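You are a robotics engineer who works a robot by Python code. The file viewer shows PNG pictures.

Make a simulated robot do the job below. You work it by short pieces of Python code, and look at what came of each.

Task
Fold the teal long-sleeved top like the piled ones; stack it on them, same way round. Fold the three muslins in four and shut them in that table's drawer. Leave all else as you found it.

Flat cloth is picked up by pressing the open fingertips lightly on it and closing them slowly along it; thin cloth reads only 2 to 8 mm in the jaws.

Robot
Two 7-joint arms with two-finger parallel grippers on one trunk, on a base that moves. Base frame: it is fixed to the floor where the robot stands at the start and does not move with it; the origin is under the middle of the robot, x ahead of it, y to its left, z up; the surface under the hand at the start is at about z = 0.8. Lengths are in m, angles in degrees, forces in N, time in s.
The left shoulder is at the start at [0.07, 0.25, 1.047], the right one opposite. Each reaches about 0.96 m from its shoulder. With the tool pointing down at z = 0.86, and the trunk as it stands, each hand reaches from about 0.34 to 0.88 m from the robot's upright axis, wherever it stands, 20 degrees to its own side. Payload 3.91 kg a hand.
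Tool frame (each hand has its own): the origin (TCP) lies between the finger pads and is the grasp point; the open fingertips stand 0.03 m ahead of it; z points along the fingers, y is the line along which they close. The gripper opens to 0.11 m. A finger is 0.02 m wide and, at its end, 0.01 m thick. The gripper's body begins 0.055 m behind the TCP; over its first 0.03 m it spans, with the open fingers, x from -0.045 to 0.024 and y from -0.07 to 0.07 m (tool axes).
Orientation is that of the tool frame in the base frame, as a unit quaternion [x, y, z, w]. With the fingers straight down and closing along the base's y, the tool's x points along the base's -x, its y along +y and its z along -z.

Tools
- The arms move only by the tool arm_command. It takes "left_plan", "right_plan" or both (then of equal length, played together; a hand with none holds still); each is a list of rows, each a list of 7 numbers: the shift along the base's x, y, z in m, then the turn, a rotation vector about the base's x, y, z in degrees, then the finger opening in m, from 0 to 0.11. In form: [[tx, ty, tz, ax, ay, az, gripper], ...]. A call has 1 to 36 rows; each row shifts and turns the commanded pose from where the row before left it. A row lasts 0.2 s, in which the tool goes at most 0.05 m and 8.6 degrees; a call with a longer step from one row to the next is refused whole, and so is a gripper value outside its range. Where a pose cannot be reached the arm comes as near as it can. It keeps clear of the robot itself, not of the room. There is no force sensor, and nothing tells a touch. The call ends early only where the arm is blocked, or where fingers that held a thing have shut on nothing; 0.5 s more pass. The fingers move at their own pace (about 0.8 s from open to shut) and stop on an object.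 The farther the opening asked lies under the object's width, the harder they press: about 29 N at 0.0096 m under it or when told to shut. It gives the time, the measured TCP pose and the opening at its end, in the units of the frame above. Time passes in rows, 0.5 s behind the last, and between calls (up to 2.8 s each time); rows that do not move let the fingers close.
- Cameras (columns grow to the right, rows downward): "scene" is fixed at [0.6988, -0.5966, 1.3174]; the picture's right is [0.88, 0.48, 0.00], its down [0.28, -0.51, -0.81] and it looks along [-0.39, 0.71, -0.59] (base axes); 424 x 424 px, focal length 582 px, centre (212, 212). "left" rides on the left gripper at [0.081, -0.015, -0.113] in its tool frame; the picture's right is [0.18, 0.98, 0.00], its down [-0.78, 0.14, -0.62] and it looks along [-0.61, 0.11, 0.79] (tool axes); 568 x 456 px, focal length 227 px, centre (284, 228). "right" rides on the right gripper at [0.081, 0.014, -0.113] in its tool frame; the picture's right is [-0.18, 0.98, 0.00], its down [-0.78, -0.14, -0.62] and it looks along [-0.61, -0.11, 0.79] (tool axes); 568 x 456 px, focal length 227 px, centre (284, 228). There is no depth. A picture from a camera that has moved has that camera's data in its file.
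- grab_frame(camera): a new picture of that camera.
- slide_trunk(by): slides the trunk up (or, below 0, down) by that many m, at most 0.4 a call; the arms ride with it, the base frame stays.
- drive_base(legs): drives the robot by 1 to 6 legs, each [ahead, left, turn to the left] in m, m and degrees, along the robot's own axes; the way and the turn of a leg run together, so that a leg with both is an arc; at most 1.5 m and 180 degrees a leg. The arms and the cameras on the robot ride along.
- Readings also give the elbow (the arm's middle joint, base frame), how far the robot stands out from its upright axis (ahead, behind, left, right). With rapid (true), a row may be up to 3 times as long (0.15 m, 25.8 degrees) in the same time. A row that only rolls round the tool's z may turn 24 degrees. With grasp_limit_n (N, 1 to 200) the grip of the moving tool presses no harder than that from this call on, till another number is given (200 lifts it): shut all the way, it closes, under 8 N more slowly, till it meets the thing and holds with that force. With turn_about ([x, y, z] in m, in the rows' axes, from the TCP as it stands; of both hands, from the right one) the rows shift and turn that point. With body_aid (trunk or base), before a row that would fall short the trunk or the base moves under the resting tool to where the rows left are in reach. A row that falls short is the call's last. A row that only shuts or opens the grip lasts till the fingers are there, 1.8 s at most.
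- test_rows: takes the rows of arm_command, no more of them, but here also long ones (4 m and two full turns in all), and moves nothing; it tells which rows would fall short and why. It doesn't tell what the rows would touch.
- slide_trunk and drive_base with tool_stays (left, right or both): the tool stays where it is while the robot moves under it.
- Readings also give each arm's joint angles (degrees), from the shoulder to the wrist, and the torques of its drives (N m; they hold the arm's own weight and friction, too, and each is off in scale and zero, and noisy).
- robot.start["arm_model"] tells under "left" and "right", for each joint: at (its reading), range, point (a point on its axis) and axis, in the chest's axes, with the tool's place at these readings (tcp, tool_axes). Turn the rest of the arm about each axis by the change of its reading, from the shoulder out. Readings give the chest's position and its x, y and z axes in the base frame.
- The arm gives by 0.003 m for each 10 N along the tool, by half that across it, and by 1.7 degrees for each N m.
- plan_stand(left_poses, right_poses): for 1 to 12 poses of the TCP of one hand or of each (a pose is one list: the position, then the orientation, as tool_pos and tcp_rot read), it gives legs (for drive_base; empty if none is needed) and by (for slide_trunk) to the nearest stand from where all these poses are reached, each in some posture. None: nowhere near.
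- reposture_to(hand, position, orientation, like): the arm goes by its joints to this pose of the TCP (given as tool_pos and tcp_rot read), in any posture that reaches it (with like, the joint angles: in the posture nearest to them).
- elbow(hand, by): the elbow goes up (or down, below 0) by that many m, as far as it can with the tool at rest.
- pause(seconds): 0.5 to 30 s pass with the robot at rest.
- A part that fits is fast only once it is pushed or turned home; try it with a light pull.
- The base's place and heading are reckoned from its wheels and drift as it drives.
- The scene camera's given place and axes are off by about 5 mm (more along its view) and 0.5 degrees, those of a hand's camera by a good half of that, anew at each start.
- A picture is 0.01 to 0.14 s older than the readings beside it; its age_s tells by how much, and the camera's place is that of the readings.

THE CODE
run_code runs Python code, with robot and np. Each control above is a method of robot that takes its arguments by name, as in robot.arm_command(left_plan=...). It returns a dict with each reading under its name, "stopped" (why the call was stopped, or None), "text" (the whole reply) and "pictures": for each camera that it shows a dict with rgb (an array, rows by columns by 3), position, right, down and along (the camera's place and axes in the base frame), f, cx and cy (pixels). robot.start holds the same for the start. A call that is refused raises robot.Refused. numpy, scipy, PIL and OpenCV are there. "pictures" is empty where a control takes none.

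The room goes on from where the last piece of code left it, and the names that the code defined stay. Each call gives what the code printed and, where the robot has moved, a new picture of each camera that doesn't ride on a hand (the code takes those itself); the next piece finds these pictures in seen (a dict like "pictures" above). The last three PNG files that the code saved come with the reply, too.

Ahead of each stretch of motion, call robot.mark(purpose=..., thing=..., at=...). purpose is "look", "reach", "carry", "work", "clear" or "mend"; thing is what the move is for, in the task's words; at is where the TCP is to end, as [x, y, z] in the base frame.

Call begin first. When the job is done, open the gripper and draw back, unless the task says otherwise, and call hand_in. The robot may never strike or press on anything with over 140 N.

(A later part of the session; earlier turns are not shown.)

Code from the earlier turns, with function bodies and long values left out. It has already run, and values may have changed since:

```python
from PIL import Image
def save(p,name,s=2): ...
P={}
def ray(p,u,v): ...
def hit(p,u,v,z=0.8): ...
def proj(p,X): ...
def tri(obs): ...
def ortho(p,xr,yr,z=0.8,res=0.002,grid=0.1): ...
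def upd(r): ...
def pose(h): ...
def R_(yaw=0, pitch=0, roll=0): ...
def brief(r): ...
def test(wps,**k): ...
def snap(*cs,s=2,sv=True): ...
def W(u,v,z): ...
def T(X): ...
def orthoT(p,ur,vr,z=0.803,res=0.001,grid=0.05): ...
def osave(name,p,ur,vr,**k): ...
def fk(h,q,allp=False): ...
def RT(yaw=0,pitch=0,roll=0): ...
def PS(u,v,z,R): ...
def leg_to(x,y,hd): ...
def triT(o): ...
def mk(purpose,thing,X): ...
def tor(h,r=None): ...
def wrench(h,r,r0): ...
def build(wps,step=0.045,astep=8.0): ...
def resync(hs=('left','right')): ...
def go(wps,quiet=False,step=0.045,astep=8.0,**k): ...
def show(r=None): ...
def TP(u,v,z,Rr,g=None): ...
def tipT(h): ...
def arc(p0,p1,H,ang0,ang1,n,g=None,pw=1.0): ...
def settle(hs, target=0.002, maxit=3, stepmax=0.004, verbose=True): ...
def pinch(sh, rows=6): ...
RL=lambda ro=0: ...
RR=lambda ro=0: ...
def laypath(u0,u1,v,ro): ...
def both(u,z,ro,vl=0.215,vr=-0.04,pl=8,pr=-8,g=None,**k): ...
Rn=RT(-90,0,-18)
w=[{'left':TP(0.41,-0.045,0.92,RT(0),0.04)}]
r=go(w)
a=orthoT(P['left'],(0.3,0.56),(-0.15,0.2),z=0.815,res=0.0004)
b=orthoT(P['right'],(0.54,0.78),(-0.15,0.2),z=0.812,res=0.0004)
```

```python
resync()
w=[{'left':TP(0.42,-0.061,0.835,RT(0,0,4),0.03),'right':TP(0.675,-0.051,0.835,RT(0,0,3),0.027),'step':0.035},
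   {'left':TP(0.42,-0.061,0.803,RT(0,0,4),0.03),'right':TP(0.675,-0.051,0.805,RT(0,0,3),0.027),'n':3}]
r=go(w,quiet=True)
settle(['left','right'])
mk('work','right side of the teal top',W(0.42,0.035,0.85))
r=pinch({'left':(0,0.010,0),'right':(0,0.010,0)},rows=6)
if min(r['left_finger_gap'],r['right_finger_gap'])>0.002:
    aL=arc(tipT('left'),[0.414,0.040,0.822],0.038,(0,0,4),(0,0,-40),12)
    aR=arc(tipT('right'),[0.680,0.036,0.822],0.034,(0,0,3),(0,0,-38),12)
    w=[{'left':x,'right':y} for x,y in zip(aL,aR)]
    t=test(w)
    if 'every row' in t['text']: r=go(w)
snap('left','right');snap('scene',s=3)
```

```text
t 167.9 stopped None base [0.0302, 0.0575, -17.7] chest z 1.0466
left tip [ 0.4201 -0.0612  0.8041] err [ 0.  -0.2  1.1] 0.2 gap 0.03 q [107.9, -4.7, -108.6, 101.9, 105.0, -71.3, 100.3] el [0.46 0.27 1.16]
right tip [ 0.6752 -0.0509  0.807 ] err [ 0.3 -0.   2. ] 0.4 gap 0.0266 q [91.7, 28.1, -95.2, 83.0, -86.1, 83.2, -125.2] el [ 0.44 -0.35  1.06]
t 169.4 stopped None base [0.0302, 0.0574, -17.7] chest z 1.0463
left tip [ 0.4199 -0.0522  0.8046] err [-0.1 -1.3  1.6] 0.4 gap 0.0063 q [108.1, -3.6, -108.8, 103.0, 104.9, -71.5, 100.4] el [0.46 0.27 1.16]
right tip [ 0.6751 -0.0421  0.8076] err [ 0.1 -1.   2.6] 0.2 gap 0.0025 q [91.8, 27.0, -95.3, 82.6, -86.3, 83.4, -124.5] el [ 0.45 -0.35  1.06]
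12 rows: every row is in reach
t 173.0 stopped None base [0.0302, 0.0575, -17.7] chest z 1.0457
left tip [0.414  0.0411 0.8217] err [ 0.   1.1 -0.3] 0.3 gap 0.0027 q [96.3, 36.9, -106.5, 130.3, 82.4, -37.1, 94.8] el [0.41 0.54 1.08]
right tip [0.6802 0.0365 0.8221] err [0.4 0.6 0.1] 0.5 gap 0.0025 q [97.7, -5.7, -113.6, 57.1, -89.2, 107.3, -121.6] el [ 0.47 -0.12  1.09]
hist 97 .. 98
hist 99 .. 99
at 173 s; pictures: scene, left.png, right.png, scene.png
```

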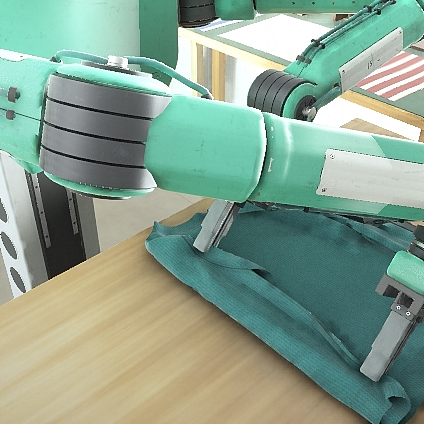

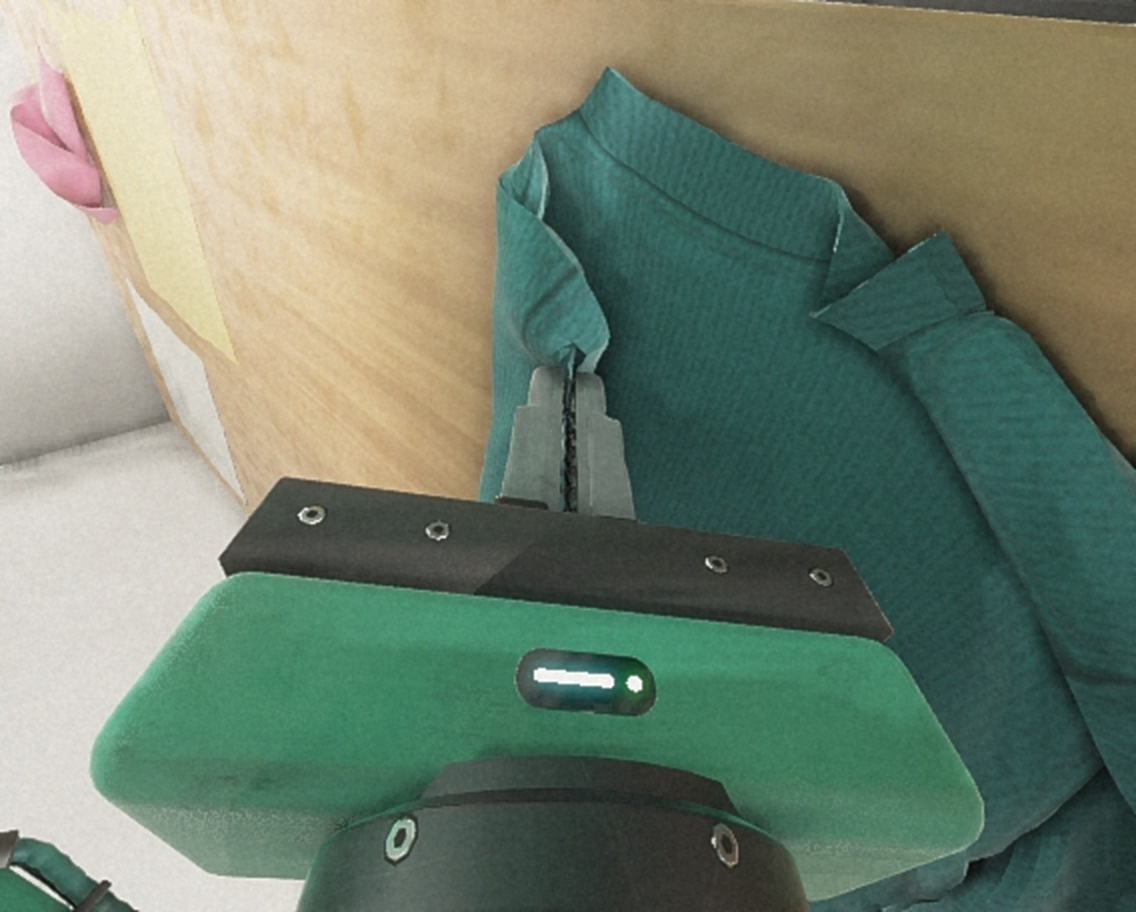

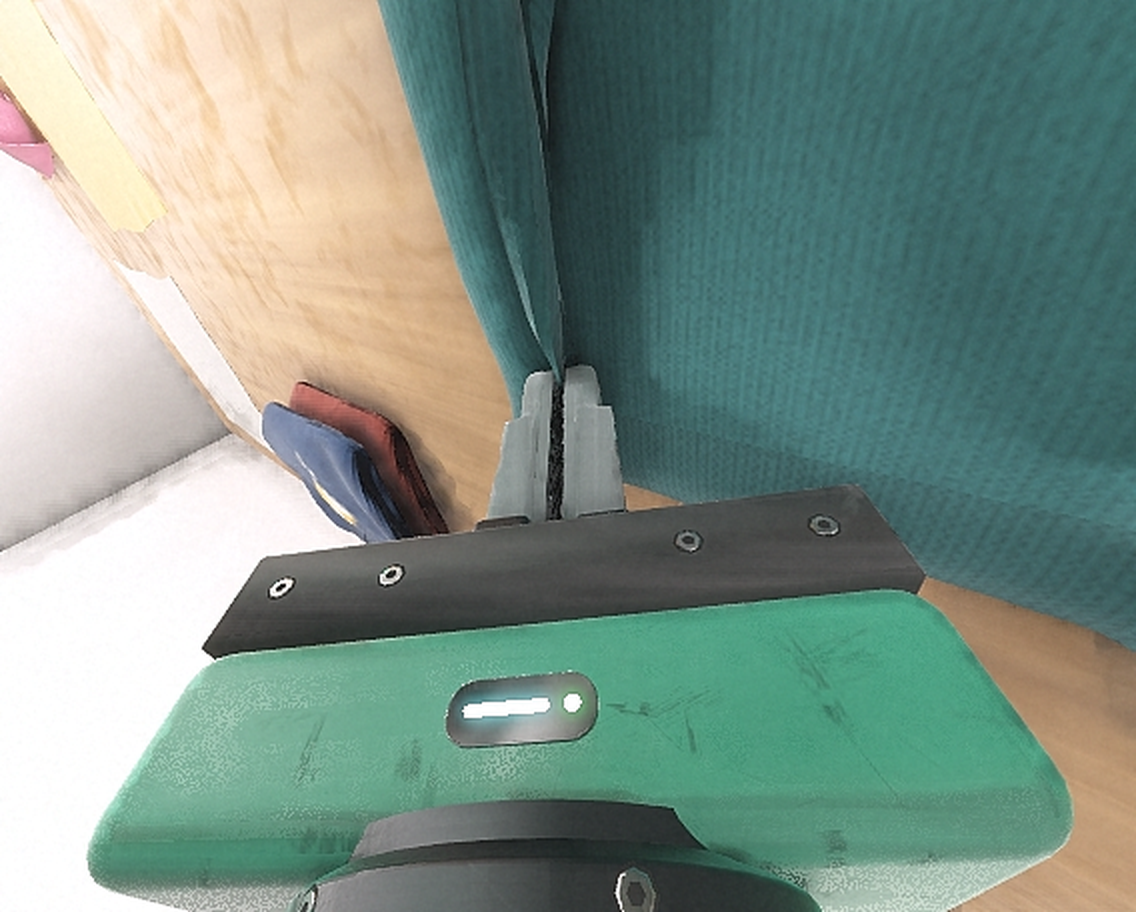

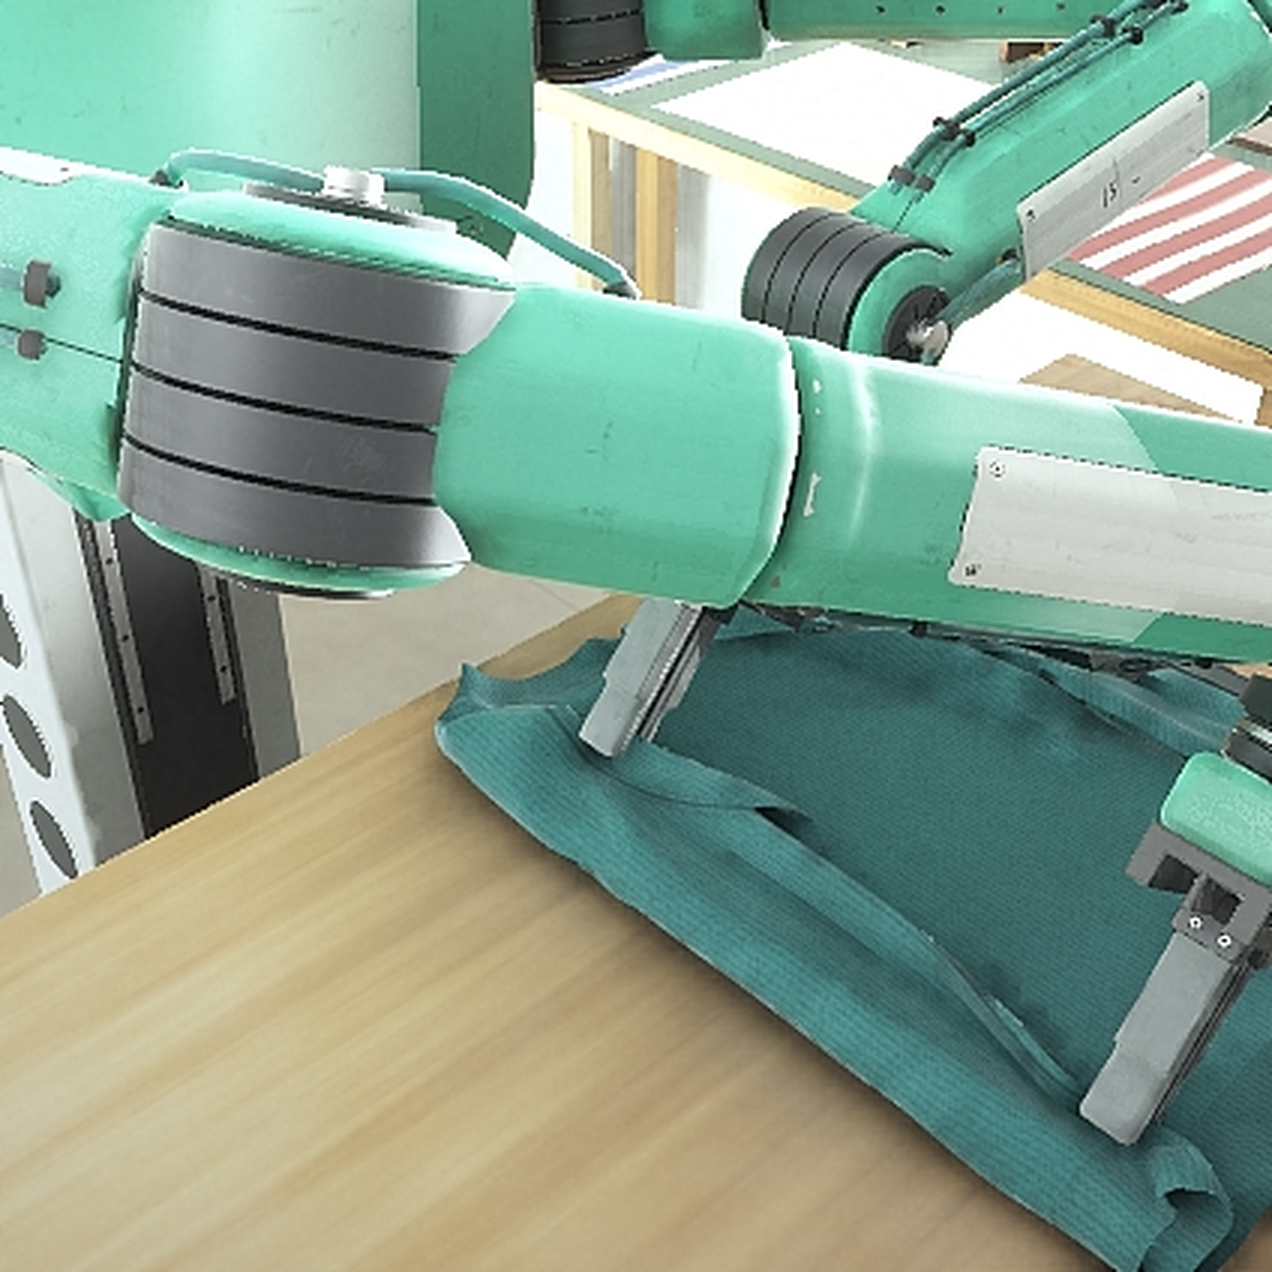

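```python
w=[{'left':TP(0.413,0.042,0.817,RT(0,0,-40)),'right':TP(0.681,0.039,0.818,RT(0,0,-38))},
   {'left':TP(0.413,0.044,0.823,RT(0,0,-40),0.022),'right':TP(0.681,0.041,0.824,RT(0,0,-38),0.022),'n':3},
   {'left':TP(0.413,0.07,0.865,RT(0,0,-30),0.028),'right':TP(0.68,0.065,0.87,RT(0,0,-24),0.028),'step':0.025},
   {'left':TP(0.42,0.22,0.93,RT(0,0,0),0.04),'right':TP(0.655,0.195,0.93,RT(0,0,4),0.03)}]
t=test(w)
if 'every row' in t['text']:
    mk('reach','left side of the teal top',w[-1]['left'][0])
    r=go(w)
    snap('left','right');snap('scene',sv=False)
    a=orthoT(P['left'],(0.3,0.56),(-0.05,0.35),z=0.813,res=0.0005); b=orthoT(P['right'],(0.52,0.78),(-0.05,0.35),z=0.813,res=0.0005)
    c=orthoT(P['scene'],(0.26,0.78),(-0.05,0.3),z=0.81,res=0.0005)
    ab=np.vstack([b,a]); n=min(len(ab),len(c))
    Image.fromarray(np.hstack([ab[:n],c[:n]])).save('b.png')
```

```text
11 rows: every row is in reach
t 175.8 stopped None base [0.0302, 0.0575, -17.7] chest z 1.0461
left tip [0.4199 0.2206 0.93  ] err [-0.1  0.6  0. ] 0.3 gap 0.0397 q [122.2, 43.4, -106.4, 129.5, 111.8, -80.9, 80.9] el [0.34 0.58 1.2 ]
right tip [0.6557 0.1954 0.9297] err [ 0.9  0.6 -0.3] 0.5 gap 0.0289 q [102.2, -2.8, -93.0, 60.6, -75.9, 89.6, -116.2] el [ 0.47 -0.14  1.13]
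hist 100 .. 101
hist 102 .. 102
at 176 s; pictures: scene, left.png, right.png, b.png
```

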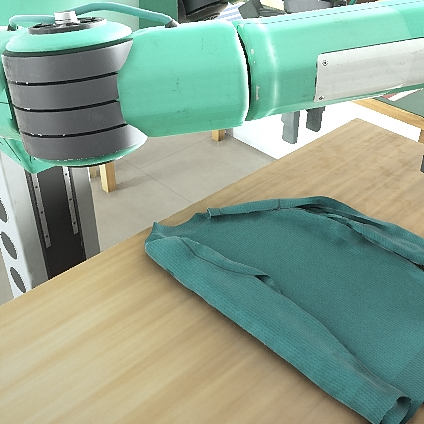

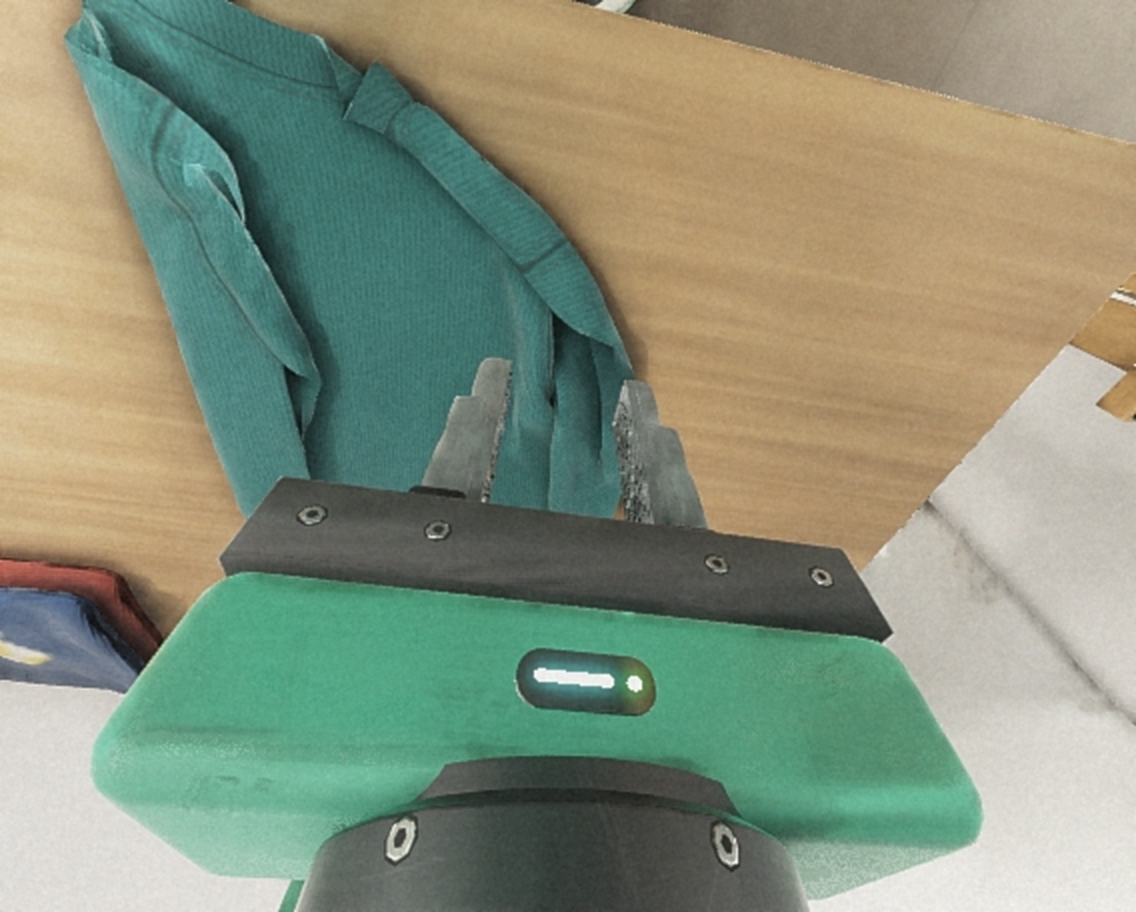

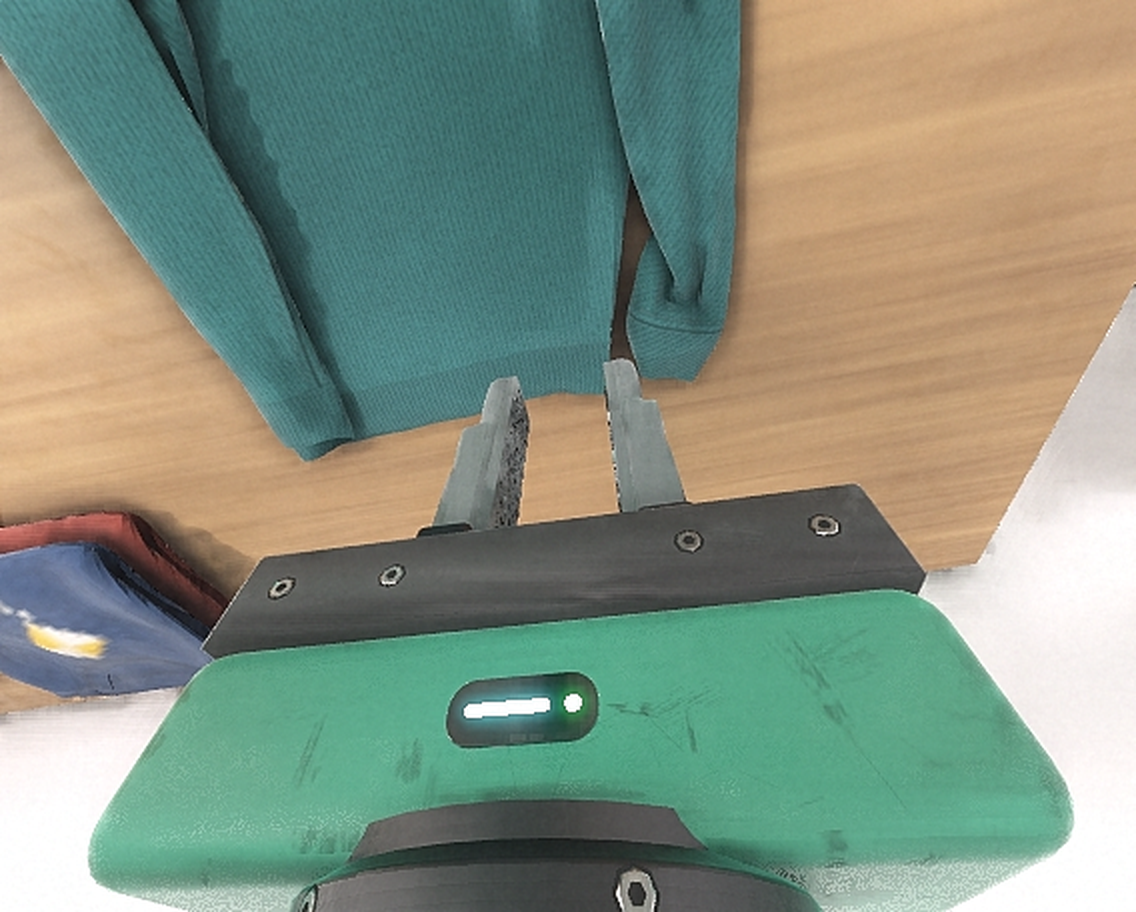

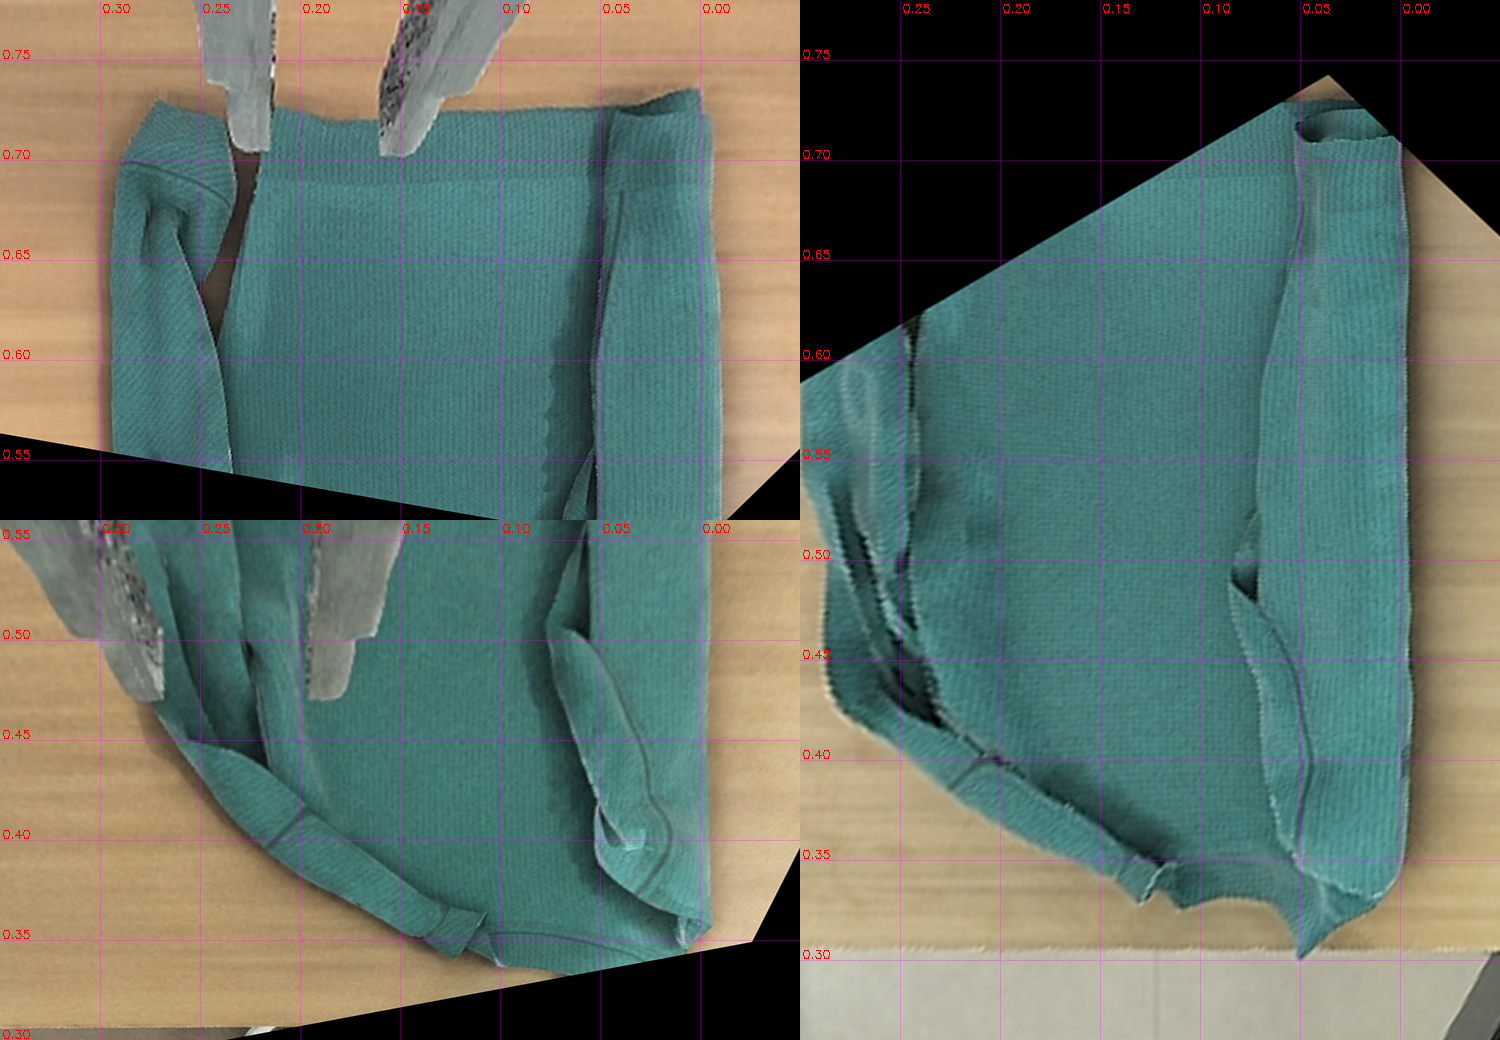

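```python
resync()
w=[{'left':TP(0.52,0.36,0.95,RT(0),0.034),'right':TP(0.56,0.08,0.95,RT(0),0.036)},
   {'left':TP(0.69,0.30,0.92,RT(0),0.032),'right':TP(0.455,0.17,0.92,RT(0),0.036)},
   {'left':TP(0.695,0.278,0.875,RT(0),0.032),'right':TP(0.455,0.258,0.875,RT(0),0.036)}]
aL=arc([0.695,0.268,0.803],[0.70,0.08,0.822],0.07,(0,0,0),(0,0,30),10)
aR=arc([0.455,0.246,0.806],[0.45,0.09,0.825],0.065,(0,0,0),(0,0,35),10)
t=test(w+[{'left':TP(0.695,0.278,0.803,RT(0),0.032),'right':TP(0.455,0.258,0.806,RT(0),0.036)}]+[{'left':x,'right':y} for x,y in zip(aL,aR)])
if 'every row' in t['text']:
    mk('reach','left sleeve of the teal top',w[-1]['left'][0])
    r=go(w)
    snap('left','right')
    a=orthoT(P['right'],(0.34,0.56),(0.05,0.38),z=0.815,res=0.0004); b=orthoT(P['left'],(0.56,0.78),(0.05,0.38),z=0.812,res=0.0004)
    Image.fromarray(np.vstack([b,a])).save('b.png')
```

```text
24 rows: every row is in reach
t 178.8 stopped None base [0.0302, 0.0575, -17.7] chest z 1.0454
left tip [0.6949 0.2779 0.8749] err [-0.1 -0.1 -0.1] 0.2 gap 0.0336 q [107.2, 32.5, -110.0, 80.2, 105.9, -82.3, 43.5] el [0.41 0.52 1.14]
right tip [0.4546 0.2572 0.8757] err [-0.5 -0.9  0.7] 0.3 gap 0.0357 q [103.5, -7.1, -95.3, 89.5, -76.9, 83.1, -84.3] el [ 0.46 -0.11  1.14]
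hist 103 .. 104
at 179 s; pictures: scene, left.png, right.png, b.png
```

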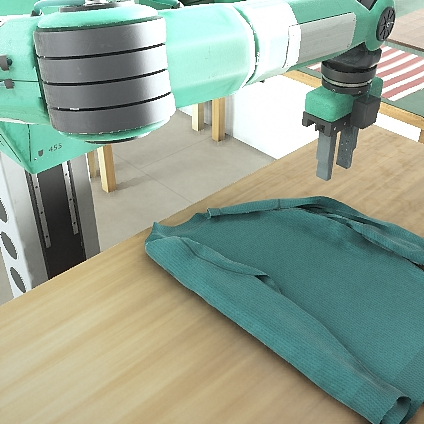

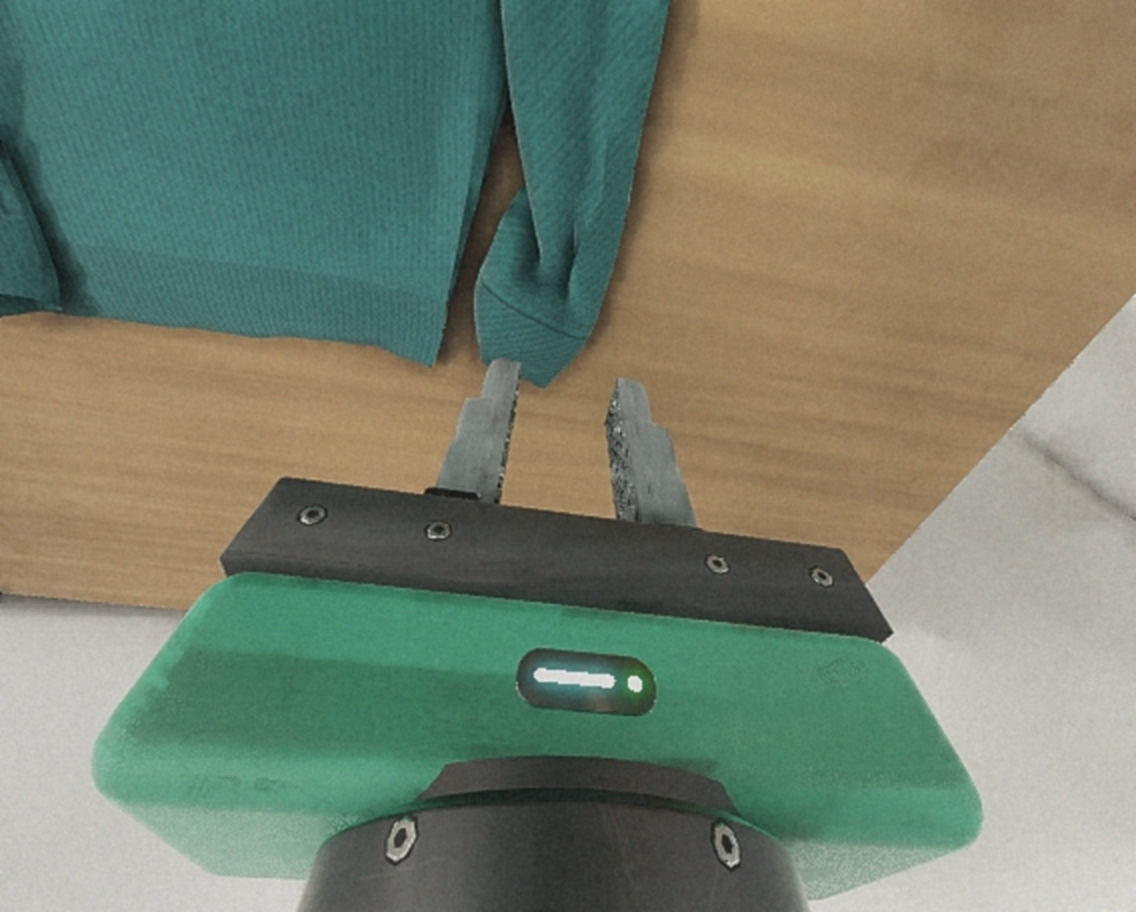

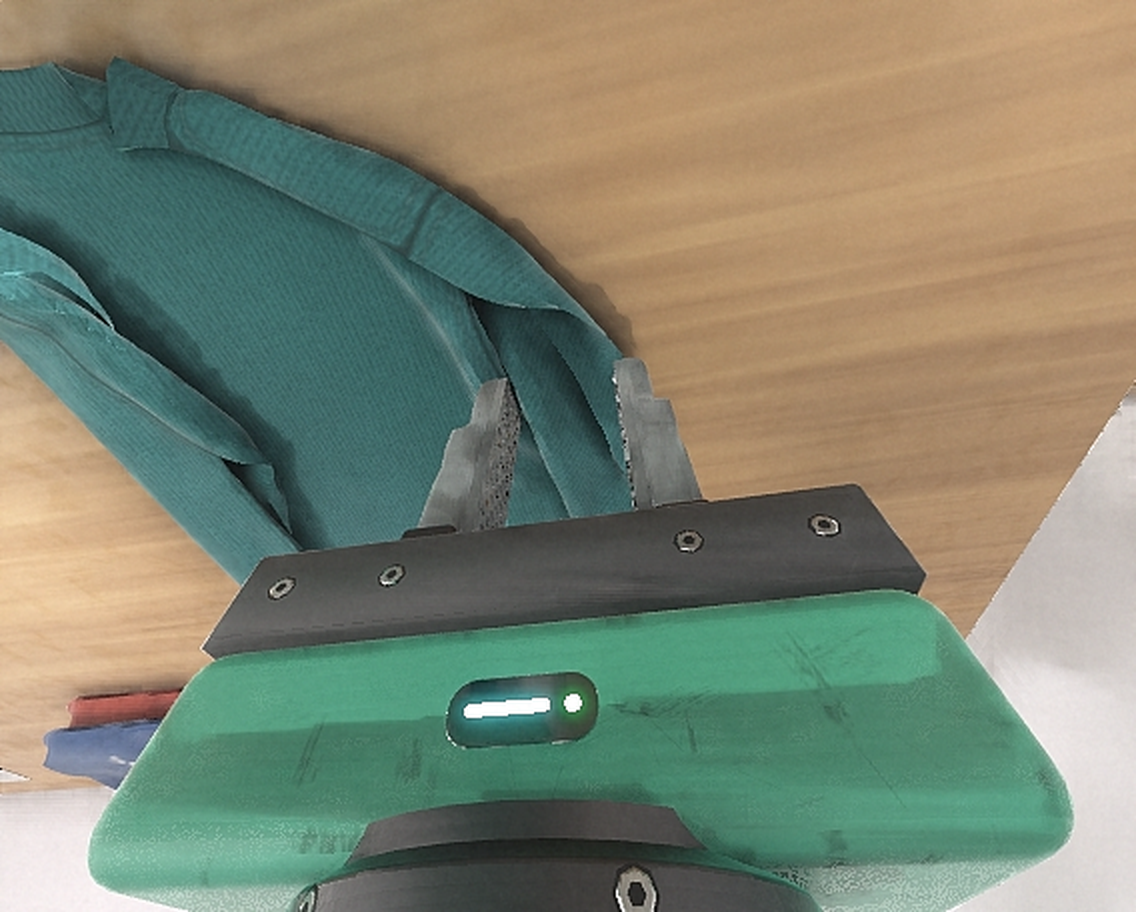

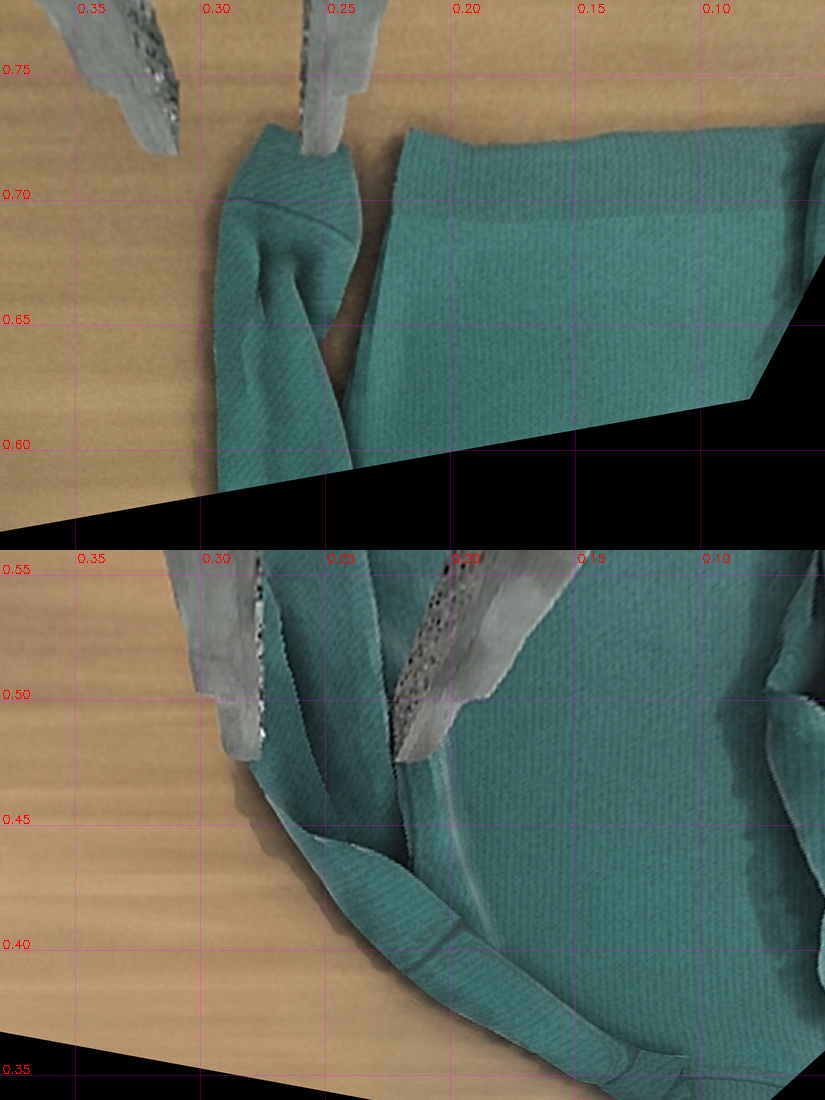

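```python
resync()
w=[{'left':TP(0.70,0.28,0.83,RT(0),0.033),'right':TP(0.462,0.267,0.835,RT(0,0,-4),0.035),'step':0.03},
   {'left':TP(0.70,0.28,0.802,RT(0),0.033),'right':TP(0.462,0.267,0.806,RT(0,0,-4),0.035),'n':3}]
r=go(w,quiet=True)
settle(['left','right'])
mk('work','left sleeve of the teal top',W(0.70,0.075,0.85))
r=pinch({'left':(0,-0.011,0),'right':(0,-0.012,0)},rows=6)
if min(r['left_finger_gap'],r['right_finger_gap'])>0.002:
    aL=arc(tipT('left'),[0.708,0.076,0.822],0.08,(0,0,0),(0,0,32),14)
    aR=arc(tipT('right'),[0.458,0.09,0.825],0.075,(0,0,-4),(0,0,35),14)
    w=[{'left':x,'right':y} for x,y in zip(aL,aR)]
    t=test(w)
    if 'every row' in t['text']: r=go(w[:12])
snap('left','right');snap('scene',s=3)
```

```text
t 180.6 stopped None base [0.0302, 0.0575, -17.7] chest z 1.0466
left tip [0.7001 0.2804 0.8031] err [0.  0.3 1.1] 0.2 gap 0.0336 q [101.5, 31.9, -112.2, 79.3, 102.7, -76.1, 43.4] el [0.42 0.51 1.11]
right tip [0.4619 0.2678 0.8052] err [0.  0.8 2.2] 0.2 gap 0.0355 q [98.4, -11.7, -101.3, 83.9, -80.0, 82.0, -86.2] el [ 0.46 -0.08  1.1 ]
t 182.1 stopped None base [0.0302, 0.0575, -17.7] chest z 1.0464
left tip [0.6991 0.2703 0.8029] err [-1.1  1.2  0.9] 0.4 gap 0.0032 q [101.4, 31.0, -112.0, 79.5, 102.4, -76.1, 44.7] el [0.42 0.51 1.11]
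right tip [0.4611 0.2565 0.8057] err [-0.7  1.5  2.7] 0.4 gap 0.0029 q [98.6, -10.1, -101.3, 85.9, -80.0, 81.9, -85.7] el [ 0.47 -0.09  1.1 ]
14 rows: every row is in reach
t 185.8 stopped None base [0.0302, 0.0575, -17.7] chest z 1.0462
left tip [0.7075 0.0855 0.8555] err [-0.2 -0.  -0.2] 0.2 gap 0.0032 q [103.8, -5.8, -117.4, 53.5, 101.9, -98.0, 53.2] el [0.47 0.26 1.13]
right tip [0.4591 0.0984 0.8565] err [0.9 0.2 0. ] 0.0 gap 0.0027 q [92.2, 32.2, -91.8, 121.4, -88.6, 59.1, -90.7] el [ 0.43 -0.38  1.06]
hist 105 .. 106
hist 107 .. 107
at 186 s; pictures: scene, left.png, right.png, scene.png
```

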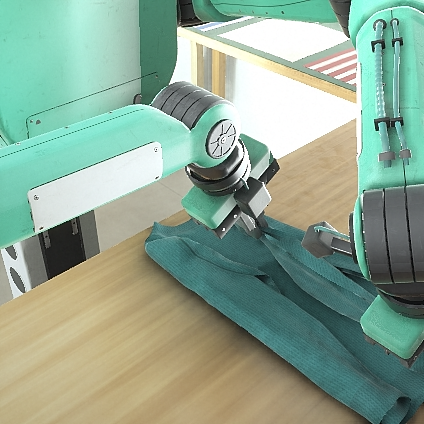

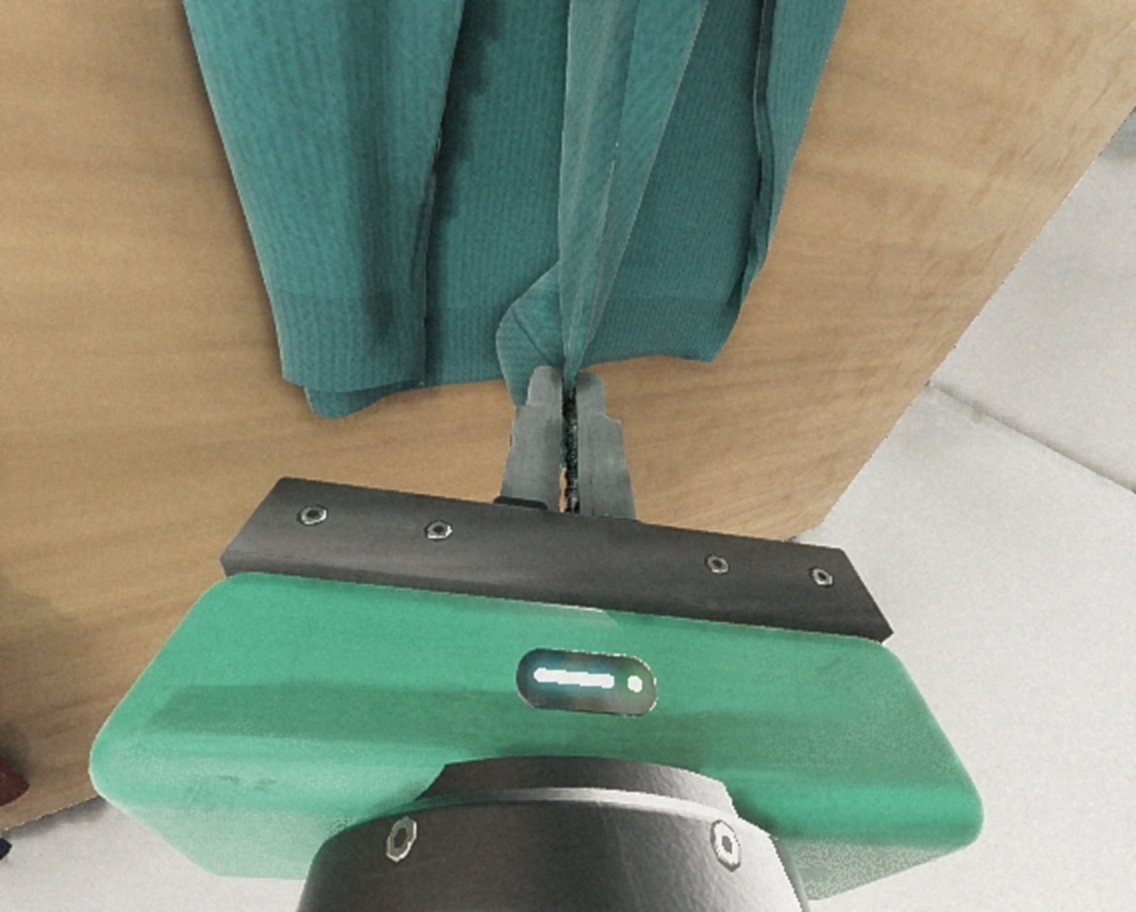

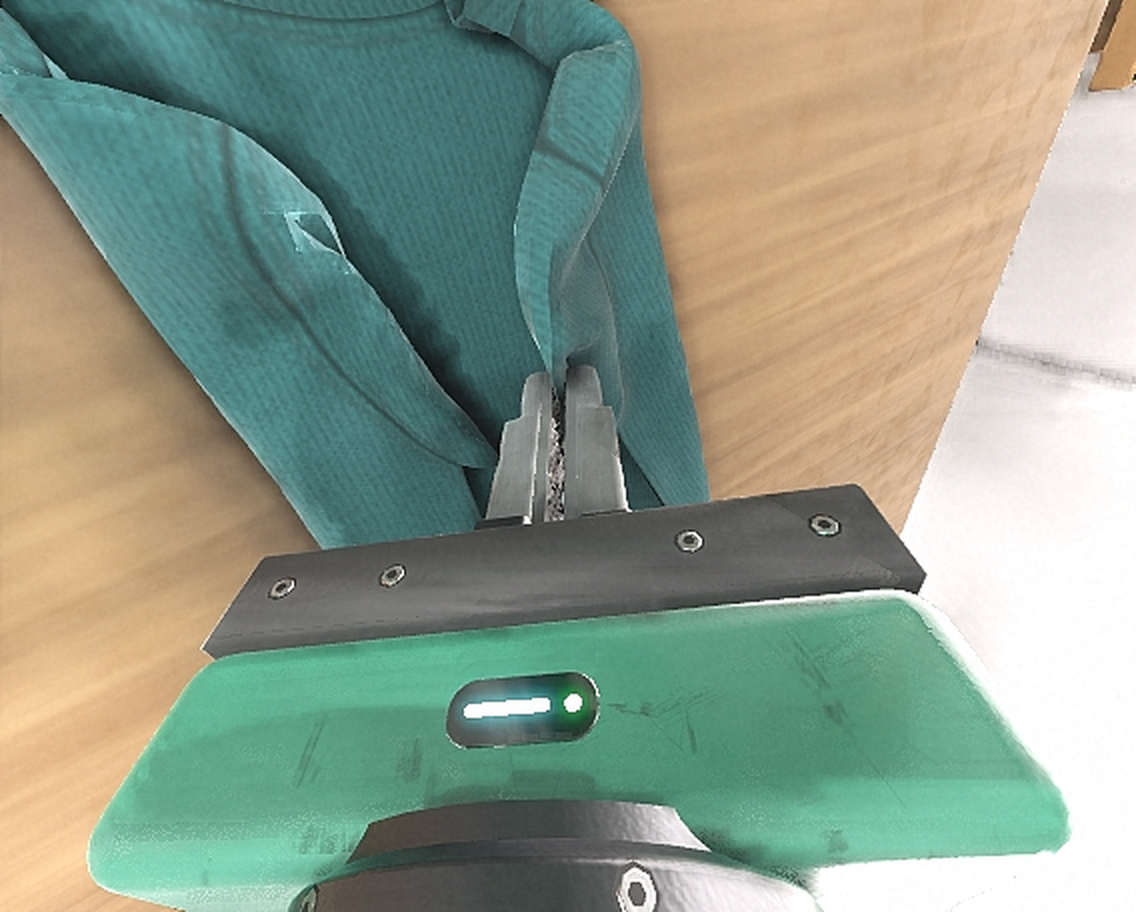

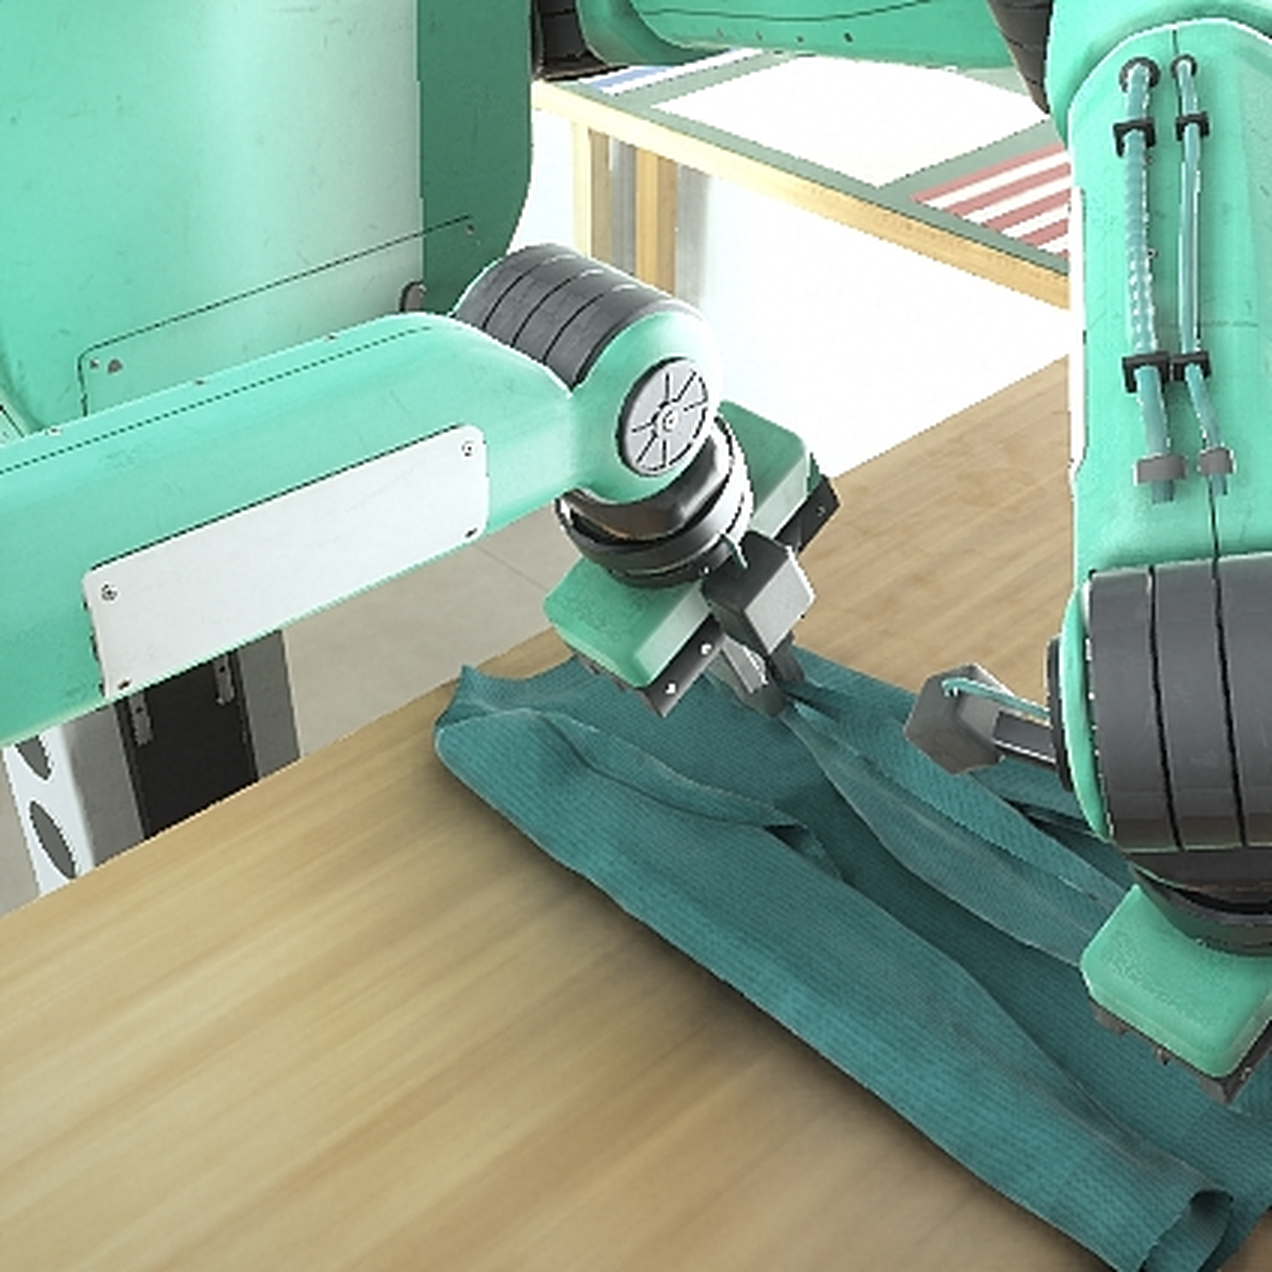

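```python
a=orthoT(P['right'],(0.32,0.56),(-0.03,0.3),z=0.812,res=0.0004); b=orthoT(P['left'],(0.56,0.78),(-0.03,0.3),z=0.812,res=0.0004)
Image.fromarray(np.vstack([b,a])).save('b.png')
```

```text
at 186 s; pictures: b.png
```

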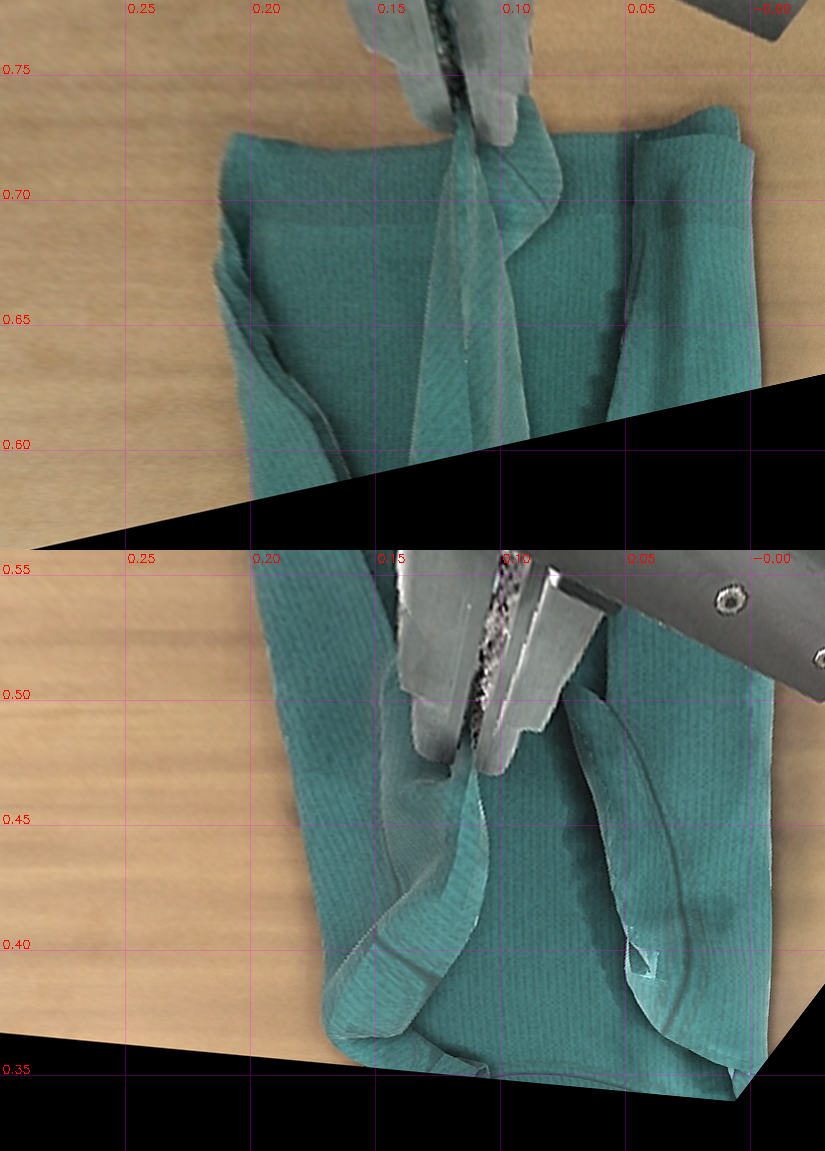

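```python
w=[{'left':TP(0.708,0.082,0.838,RT(0,0,31)),'right':TP(0.46,0.082,0.842,RT(0,0,33))},
   {'left':TP(0.708,0.082,0.82,RT(0,0,32)),'right':TP(0.462,0.073,0.826,RT(0,0,36)),'n':2},
   {'left':TP(0.708,0.081,0.826,RT(0,0,32),0.022),'right':TP(0.462,0.072,0.832,RT(0,0,36),0.022),'n':3},
   {'left':TP(0.705,0.07,0.87,RT(0,0,22),0.028),'right':TP(0.462,0.05,0.875,RT(0,0,26),0.028),'step':0.025},
   {'left':TP(0.685,0.20,0.90,RT(0),0.028),'right':TP(0.45,0.14,0.94,RT(0,0,5),0.03)}]
t=test(w)
if 'every row' in t['text']:
    mk('reach','left hem corner of the teal top',w[-1]['left'][0])
    r=go(w)
    snap('left','right');snap('scene',sv=False)
    a=orthoT(P['right'],(0.3,0.58),(-0.05,0.3),z=0.815,res=0.0005); b=orthoT(P['left'],(0.54,0.78),(-0.05,0.3),z=0.813,res=0.0005)
    c=orthoT(P['scene'],(0.26,0.78),(-0.05,0.3),z=0.815,res=0.0005)
    ab=np.vstack([b,a]); n=min(len(ab),len(c))
    Image.fromarray(np.hstack([ab[:n],c[:n]])).save('b.png')
```

```text
12 rows: every row is in reach
t 188.9 stopped None base [0.0302, 0.0574, -17.7] chest z 1.0457
left tip [0.6851 0.1998 0.9001] err [-0.  -0.2  0.1] 0.4 gap 0.0277 q [108.2, 25.6, -107.4, 79.9, 107.6, -83.6, 50.3] el [0.43 0.47 1.16]
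right tip [0.4506 0.1403 0.9403] err [0.6 0.3 0.3] 0.2 gap 0.0283 q [108.0, 12.4, -90.5, 107.2, -72.7, 83.2, -85.4] el [ 0.46 -0.25  1.17]
hist 108 .. 109
hist 110 .. 110
at 189 s; pictures: scene, left.png, right.png, b.png
```

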